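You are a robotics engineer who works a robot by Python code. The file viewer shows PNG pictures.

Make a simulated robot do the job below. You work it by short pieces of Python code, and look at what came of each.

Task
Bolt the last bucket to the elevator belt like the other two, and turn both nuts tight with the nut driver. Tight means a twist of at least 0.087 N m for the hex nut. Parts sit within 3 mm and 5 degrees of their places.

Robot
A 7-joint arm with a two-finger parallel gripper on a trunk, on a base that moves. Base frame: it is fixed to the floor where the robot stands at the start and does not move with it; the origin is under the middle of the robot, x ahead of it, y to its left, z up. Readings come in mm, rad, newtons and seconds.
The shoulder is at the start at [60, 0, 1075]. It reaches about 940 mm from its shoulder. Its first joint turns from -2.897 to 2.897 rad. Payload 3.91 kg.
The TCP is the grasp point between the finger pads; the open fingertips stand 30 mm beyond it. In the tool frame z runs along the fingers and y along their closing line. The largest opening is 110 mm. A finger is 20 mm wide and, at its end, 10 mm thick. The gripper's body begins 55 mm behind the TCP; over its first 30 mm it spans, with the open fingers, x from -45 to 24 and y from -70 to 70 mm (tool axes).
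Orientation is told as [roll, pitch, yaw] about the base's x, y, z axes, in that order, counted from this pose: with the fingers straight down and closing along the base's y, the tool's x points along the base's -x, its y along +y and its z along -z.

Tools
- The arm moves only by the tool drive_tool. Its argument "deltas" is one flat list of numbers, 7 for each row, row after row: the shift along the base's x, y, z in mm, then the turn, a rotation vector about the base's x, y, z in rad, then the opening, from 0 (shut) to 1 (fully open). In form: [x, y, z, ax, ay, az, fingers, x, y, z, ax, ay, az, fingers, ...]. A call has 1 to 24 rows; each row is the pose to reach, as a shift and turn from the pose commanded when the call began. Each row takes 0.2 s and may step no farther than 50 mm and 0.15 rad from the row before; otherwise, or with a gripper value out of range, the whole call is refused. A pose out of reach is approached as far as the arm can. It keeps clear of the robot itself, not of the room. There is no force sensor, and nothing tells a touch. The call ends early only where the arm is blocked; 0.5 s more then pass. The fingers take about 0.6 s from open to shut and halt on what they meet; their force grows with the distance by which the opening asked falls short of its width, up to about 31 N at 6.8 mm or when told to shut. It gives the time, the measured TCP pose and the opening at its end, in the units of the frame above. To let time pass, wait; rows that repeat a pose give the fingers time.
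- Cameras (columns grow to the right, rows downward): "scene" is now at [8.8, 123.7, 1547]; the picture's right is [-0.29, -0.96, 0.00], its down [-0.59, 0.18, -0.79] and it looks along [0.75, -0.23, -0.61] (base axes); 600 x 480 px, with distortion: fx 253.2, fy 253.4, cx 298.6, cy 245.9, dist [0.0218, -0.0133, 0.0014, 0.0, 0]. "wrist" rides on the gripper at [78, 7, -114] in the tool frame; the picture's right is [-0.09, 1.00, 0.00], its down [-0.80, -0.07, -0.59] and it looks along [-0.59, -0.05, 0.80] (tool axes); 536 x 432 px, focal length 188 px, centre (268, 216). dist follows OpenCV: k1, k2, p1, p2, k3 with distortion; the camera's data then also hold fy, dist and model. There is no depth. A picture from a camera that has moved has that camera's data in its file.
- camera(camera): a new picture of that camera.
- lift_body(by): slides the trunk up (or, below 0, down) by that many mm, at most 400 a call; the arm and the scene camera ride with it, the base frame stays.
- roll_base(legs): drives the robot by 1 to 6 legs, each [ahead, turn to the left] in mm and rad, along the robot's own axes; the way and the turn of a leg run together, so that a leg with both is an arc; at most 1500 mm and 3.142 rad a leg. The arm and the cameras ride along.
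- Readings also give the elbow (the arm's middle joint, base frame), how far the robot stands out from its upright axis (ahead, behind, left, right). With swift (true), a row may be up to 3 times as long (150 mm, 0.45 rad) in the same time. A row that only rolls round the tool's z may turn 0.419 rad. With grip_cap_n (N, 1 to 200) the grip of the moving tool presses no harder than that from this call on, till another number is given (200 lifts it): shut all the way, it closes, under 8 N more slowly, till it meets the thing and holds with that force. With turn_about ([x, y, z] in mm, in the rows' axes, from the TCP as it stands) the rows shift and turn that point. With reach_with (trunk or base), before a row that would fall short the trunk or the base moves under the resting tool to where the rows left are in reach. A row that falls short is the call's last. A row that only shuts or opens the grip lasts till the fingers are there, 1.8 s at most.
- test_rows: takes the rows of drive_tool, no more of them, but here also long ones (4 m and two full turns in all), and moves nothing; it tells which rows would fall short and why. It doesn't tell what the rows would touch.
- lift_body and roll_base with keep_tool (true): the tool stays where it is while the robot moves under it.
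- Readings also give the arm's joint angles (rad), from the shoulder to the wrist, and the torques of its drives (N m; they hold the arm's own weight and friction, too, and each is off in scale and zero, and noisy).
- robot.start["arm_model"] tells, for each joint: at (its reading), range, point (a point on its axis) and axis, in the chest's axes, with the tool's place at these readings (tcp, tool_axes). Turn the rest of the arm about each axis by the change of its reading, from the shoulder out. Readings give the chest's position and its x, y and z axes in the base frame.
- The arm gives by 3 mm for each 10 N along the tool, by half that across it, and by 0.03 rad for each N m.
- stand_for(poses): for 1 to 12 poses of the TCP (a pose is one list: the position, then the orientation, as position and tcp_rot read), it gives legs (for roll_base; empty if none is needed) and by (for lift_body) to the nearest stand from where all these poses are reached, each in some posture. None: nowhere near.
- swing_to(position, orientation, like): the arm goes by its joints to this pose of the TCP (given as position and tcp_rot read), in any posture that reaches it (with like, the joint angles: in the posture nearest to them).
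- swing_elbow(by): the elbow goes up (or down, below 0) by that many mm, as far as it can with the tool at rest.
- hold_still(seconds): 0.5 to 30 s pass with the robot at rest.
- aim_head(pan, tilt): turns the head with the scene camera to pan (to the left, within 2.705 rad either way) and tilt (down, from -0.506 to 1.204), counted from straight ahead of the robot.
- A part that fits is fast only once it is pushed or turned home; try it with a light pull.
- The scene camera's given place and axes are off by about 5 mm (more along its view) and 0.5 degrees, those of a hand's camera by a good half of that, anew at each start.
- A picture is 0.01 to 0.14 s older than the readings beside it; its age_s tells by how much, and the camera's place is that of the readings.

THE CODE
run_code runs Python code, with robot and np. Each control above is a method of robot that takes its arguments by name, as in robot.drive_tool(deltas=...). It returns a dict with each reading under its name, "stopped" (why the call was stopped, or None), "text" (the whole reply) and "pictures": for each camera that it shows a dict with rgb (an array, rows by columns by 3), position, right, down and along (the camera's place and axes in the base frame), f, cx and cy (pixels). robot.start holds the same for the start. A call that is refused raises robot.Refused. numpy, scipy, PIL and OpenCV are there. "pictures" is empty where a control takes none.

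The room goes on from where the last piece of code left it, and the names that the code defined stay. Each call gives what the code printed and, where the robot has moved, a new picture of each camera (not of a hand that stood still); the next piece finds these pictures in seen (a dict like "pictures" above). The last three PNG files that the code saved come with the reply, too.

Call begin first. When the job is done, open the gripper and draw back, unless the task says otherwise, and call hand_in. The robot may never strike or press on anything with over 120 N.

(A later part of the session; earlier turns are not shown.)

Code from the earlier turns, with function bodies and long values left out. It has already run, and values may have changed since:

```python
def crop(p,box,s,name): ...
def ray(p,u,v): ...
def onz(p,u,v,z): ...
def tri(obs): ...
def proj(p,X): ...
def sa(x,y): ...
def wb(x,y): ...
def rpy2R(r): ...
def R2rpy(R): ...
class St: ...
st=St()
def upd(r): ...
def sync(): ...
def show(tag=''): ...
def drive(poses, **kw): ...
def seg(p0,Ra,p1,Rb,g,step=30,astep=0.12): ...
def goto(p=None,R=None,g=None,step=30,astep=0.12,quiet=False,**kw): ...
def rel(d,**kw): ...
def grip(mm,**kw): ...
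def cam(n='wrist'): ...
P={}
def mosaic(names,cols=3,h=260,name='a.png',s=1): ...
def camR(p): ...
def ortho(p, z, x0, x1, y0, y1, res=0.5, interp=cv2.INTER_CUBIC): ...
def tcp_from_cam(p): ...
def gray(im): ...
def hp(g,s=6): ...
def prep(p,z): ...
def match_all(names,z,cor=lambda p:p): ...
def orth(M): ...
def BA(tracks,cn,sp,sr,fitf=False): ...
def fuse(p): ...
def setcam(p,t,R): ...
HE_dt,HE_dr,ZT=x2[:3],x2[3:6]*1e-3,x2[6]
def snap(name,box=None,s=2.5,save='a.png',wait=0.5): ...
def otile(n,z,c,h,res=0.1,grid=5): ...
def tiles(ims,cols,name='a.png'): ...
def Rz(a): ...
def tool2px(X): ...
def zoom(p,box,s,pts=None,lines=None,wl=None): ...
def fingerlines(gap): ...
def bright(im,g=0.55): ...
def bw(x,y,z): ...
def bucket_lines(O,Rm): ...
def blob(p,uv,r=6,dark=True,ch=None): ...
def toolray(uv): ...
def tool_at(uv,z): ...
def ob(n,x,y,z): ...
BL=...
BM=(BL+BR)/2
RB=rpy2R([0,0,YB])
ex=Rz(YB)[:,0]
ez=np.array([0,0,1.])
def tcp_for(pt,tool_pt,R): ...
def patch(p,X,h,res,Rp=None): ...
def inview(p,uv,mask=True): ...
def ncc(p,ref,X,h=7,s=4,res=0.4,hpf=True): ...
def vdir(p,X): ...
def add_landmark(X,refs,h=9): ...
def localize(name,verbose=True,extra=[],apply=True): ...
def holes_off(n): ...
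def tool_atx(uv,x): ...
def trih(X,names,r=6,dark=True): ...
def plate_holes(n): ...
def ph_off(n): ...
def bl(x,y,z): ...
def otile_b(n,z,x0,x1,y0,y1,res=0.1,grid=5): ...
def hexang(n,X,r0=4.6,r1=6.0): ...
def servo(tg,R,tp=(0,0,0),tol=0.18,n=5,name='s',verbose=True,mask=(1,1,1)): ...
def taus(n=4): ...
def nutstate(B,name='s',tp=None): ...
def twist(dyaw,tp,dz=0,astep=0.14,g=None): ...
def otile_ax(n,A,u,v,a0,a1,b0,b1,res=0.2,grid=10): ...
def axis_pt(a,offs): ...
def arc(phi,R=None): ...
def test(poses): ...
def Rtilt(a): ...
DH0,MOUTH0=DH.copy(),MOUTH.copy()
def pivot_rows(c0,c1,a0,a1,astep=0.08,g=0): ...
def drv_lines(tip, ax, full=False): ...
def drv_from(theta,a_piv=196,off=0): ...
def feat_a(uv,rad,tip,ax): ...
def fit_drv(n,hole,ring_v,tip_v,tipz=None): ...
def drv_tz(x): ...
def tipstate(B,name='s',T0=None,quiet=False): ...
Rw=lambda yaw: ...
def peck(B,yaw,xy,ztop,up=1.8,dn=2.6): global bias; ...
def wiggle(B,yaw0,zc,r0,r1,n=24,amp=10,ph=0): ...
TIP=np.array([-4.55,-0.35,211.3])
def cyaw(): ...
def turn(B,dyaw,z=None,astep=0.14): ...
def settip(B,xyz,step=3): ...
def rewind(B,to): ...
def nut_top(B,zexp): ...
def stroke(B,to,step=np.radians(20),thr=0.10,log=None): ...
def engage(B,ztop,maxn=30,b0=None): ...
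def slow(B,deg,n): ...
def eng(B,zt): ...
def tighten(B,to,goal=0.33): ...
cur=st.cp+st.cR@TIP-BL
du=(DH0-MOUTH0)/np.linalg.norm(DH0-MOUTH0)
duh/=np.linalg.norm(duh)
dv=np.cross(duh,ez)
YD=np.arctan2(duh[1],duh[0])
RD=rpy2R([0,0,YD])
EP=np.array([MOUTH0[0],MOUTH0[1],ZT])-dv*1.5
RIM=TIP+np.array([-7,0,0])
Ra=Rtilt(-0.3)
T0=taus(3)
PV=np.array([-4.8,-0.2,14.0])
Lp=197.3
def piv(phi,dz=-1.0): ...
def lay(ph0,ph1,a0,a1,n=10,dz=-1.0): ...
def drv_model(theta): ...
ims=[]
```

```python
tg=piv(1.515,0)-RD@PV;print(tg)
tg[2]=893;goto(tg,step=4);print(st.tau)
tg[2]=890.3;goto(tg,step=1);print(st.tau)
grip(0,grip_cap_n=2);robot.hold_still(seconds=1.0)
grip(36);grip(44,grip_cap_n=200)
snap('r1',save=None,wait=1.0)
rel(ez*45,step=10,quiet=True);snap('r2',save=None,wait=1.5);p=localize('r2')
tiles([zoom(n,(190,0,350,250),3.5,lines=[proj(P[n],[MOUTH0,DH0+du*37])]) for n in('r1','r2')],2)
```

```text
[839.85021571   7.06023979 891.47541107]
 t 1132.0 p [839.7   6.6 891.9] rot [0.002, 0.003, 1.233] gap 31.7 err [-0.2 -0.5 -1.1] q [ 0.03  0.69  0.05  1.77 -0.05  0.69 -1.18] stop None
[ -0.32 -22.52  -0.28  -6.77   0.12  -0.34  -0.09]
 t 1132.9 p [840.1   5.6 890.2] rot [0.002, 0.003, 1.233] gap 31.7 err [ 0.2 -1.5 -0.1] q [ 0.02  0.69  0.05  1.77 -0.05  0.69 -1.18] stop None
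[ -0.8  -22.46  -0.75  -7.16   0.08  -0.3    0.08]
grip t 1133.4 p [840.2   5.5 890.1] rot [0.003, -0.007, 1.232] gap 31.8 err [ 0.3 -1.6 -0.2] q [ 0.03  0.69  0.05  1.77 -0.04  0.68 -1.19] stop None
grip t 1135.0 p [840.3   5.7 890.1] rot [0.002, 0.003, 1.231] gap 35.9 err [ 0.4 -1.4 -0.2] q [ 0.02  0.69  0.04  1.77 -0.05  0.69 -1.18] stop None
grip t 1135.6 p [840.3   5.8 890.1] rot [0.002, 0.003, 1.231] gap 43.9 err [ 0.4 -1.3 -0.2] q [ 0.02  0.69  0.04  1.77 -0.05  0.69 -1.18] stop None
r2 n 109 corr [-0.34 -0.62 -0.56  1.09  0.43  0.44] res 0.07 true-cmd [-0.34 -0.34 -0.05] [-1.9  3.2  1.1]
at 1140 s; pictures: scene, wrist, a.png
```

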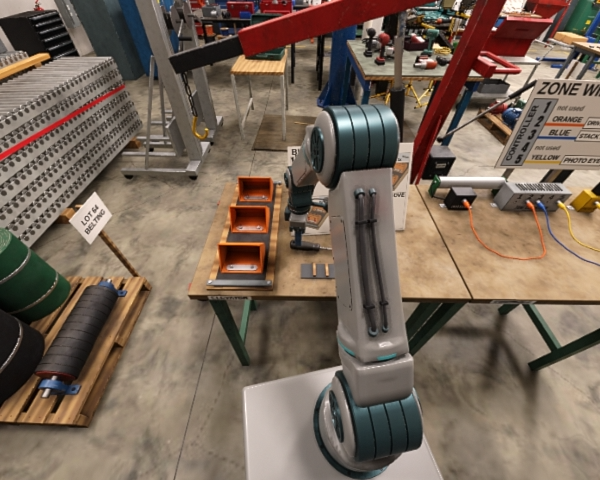

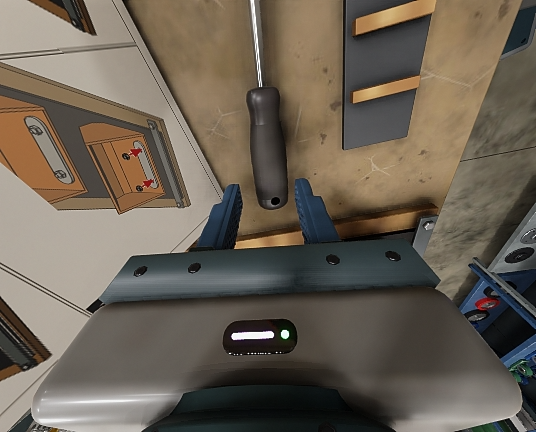

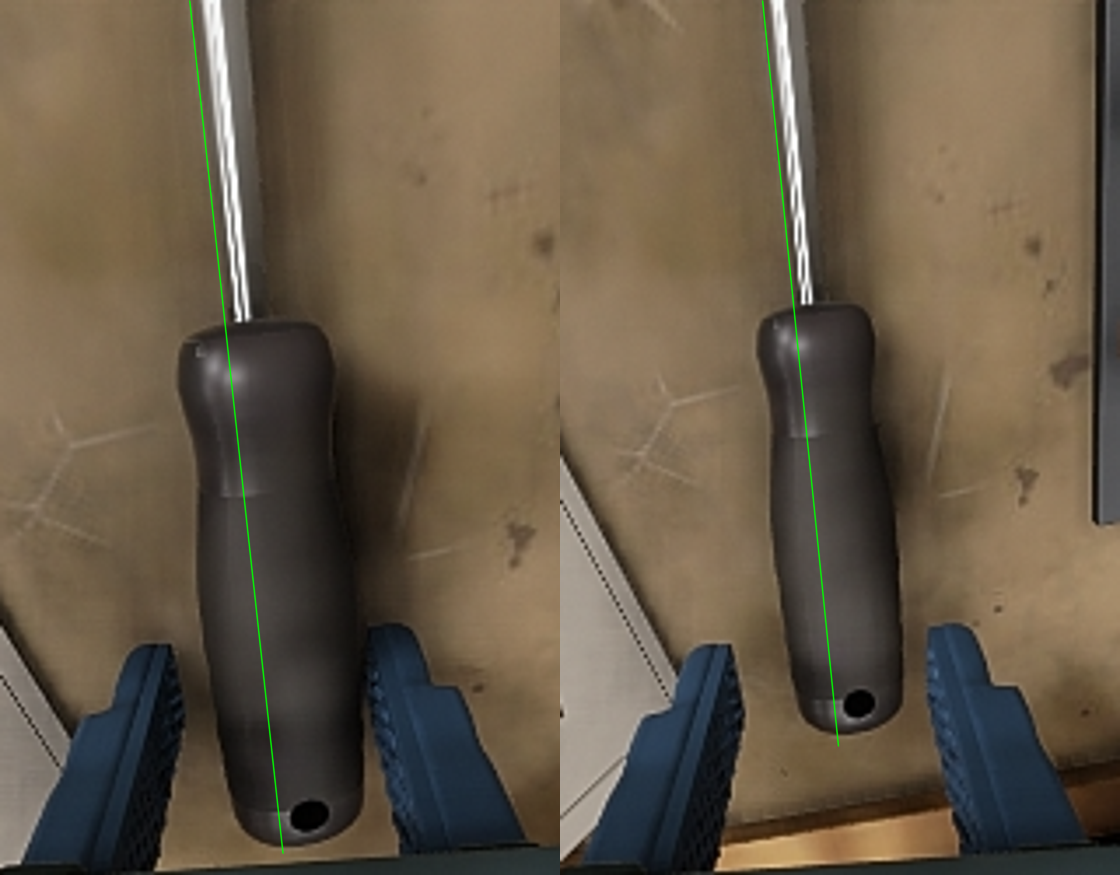

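```python
goto([810,0,1040],step=20,quiet=True)
goto(BM+ex*15+ez*135,RB,g=1.0,quiet=True)
goto(BM+ex*10+ez*108,RB,quiet=True);snap('z0',save=None);localize('z0')
goto(BM+ex*10+ez*125,RB,quiet=True)
goto(BM+ex*185+ez*125,RB,quiet=True)
goto(BM+ex*185+ez*110,RB,quiet=True);snap('z1',save=None);localize('z1')
tiles([otile_b('z0',11.5,-25,20,-70,70,0.1),otile_b('z1',11.5,150,195,-70,70,0.1)],1,'a.png')
goto(BM+ex*150+ez*160,RB,quiet=True)
goto([690,-170,1170],rpy2R([0,0,0]),quiet=True)
robot.hold_still(seconds=3);show()
crop(cam('scene'),(180,130,420,310),5,'b.png')
```

```text
z0 n 173 corr [-0.53  0.2   0.31  0.24 -0.11 -0.15] res 0.07 true-cmd [-0.88 -1.33  0.57] [-3.1  2.   2.5]
z1 n 46 corr [-0.32  0.66  0.41 -0.45  1.19  0.43] res 0.23 true-cmd [ 1.35 -0.31 -0.39] [-3.4  4.   3.4]
 t 1153.6 p [ 688.1 -170.4 1170.8] rot [0.003, -0.004, -0.004] gap 109.6 err [-1.9 -0.4  0.8] q [ 0.12  0.07 -0.33  1.83  0.03  1.25 -0.46] stop None
at 1157 s; pictures: scene, wrist, a.png, b.png
```

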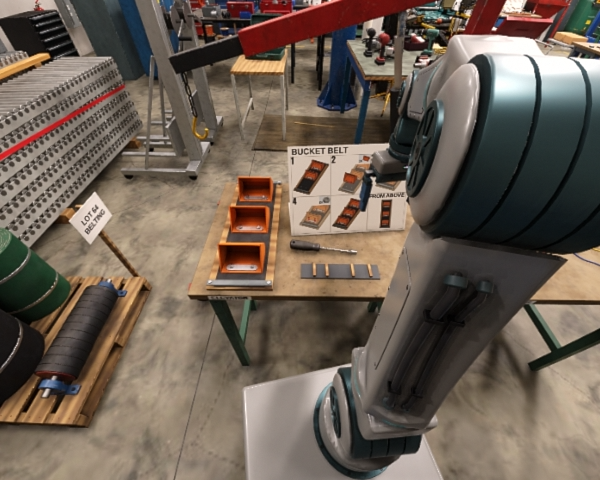

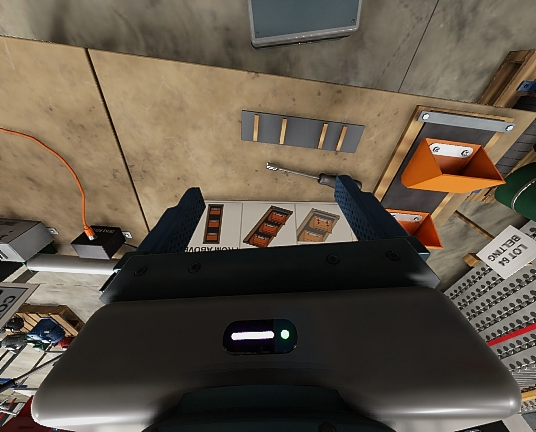

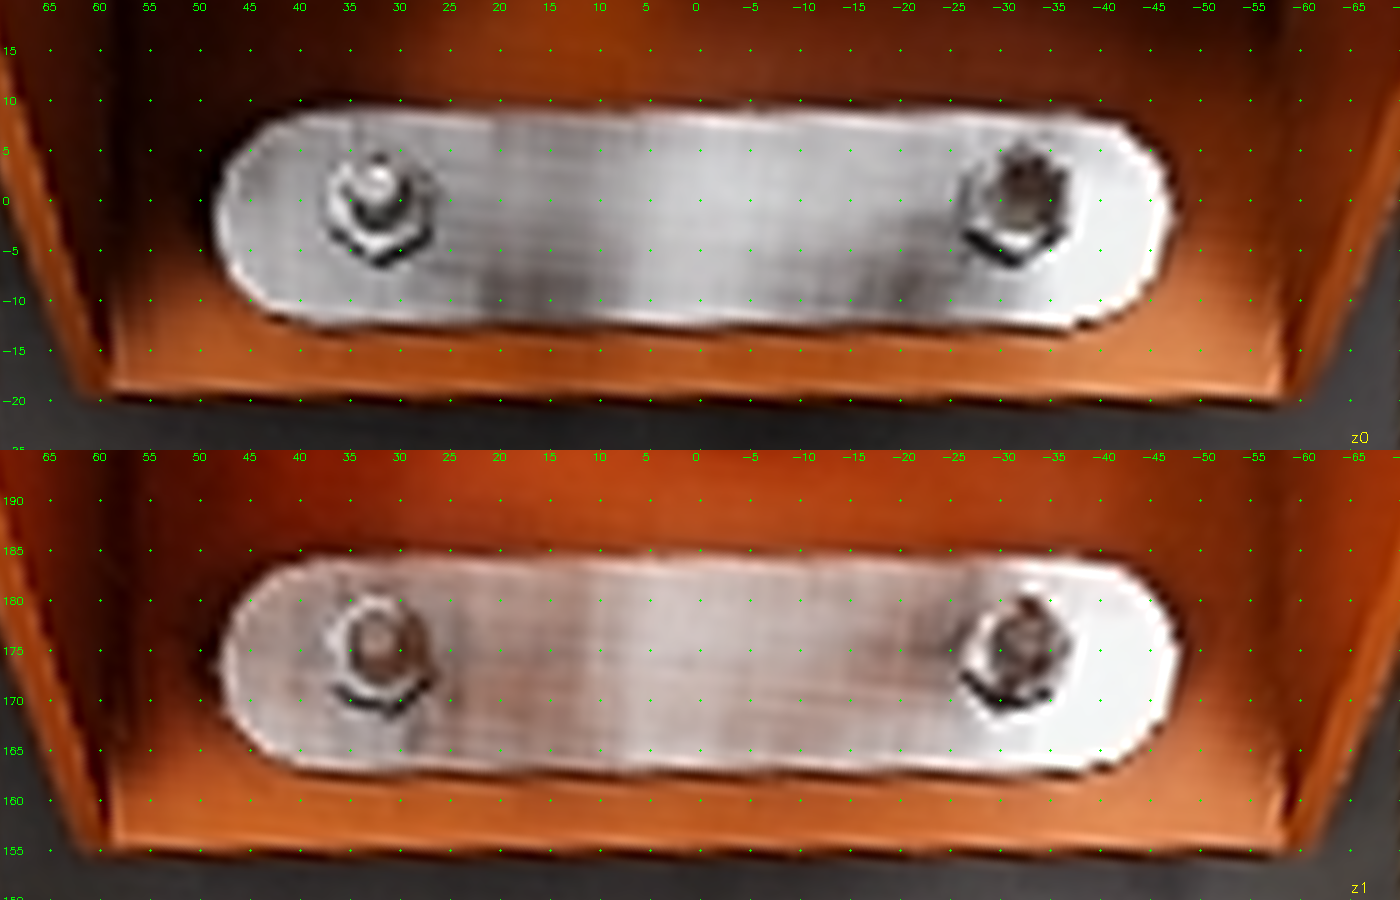

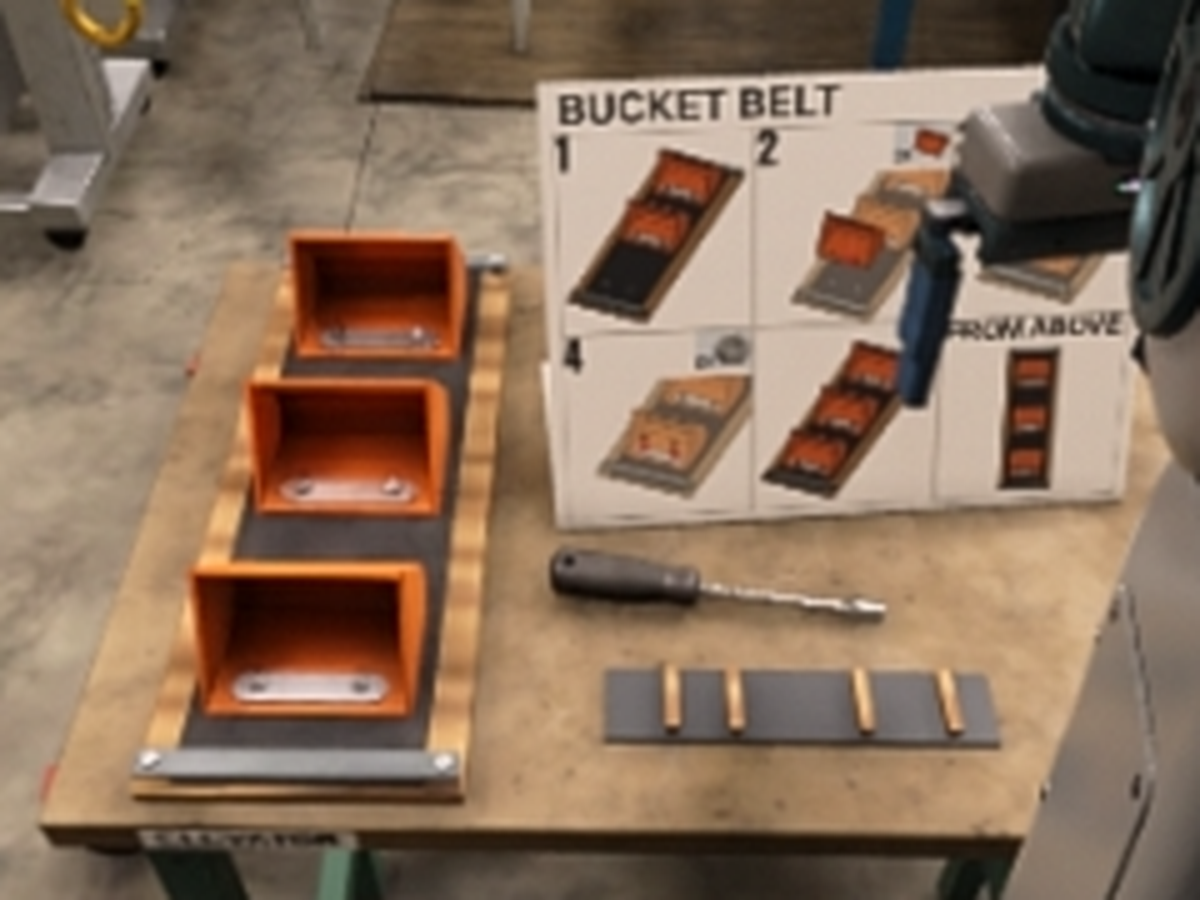

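Request:
hand_in()

```text
Handed in.
```

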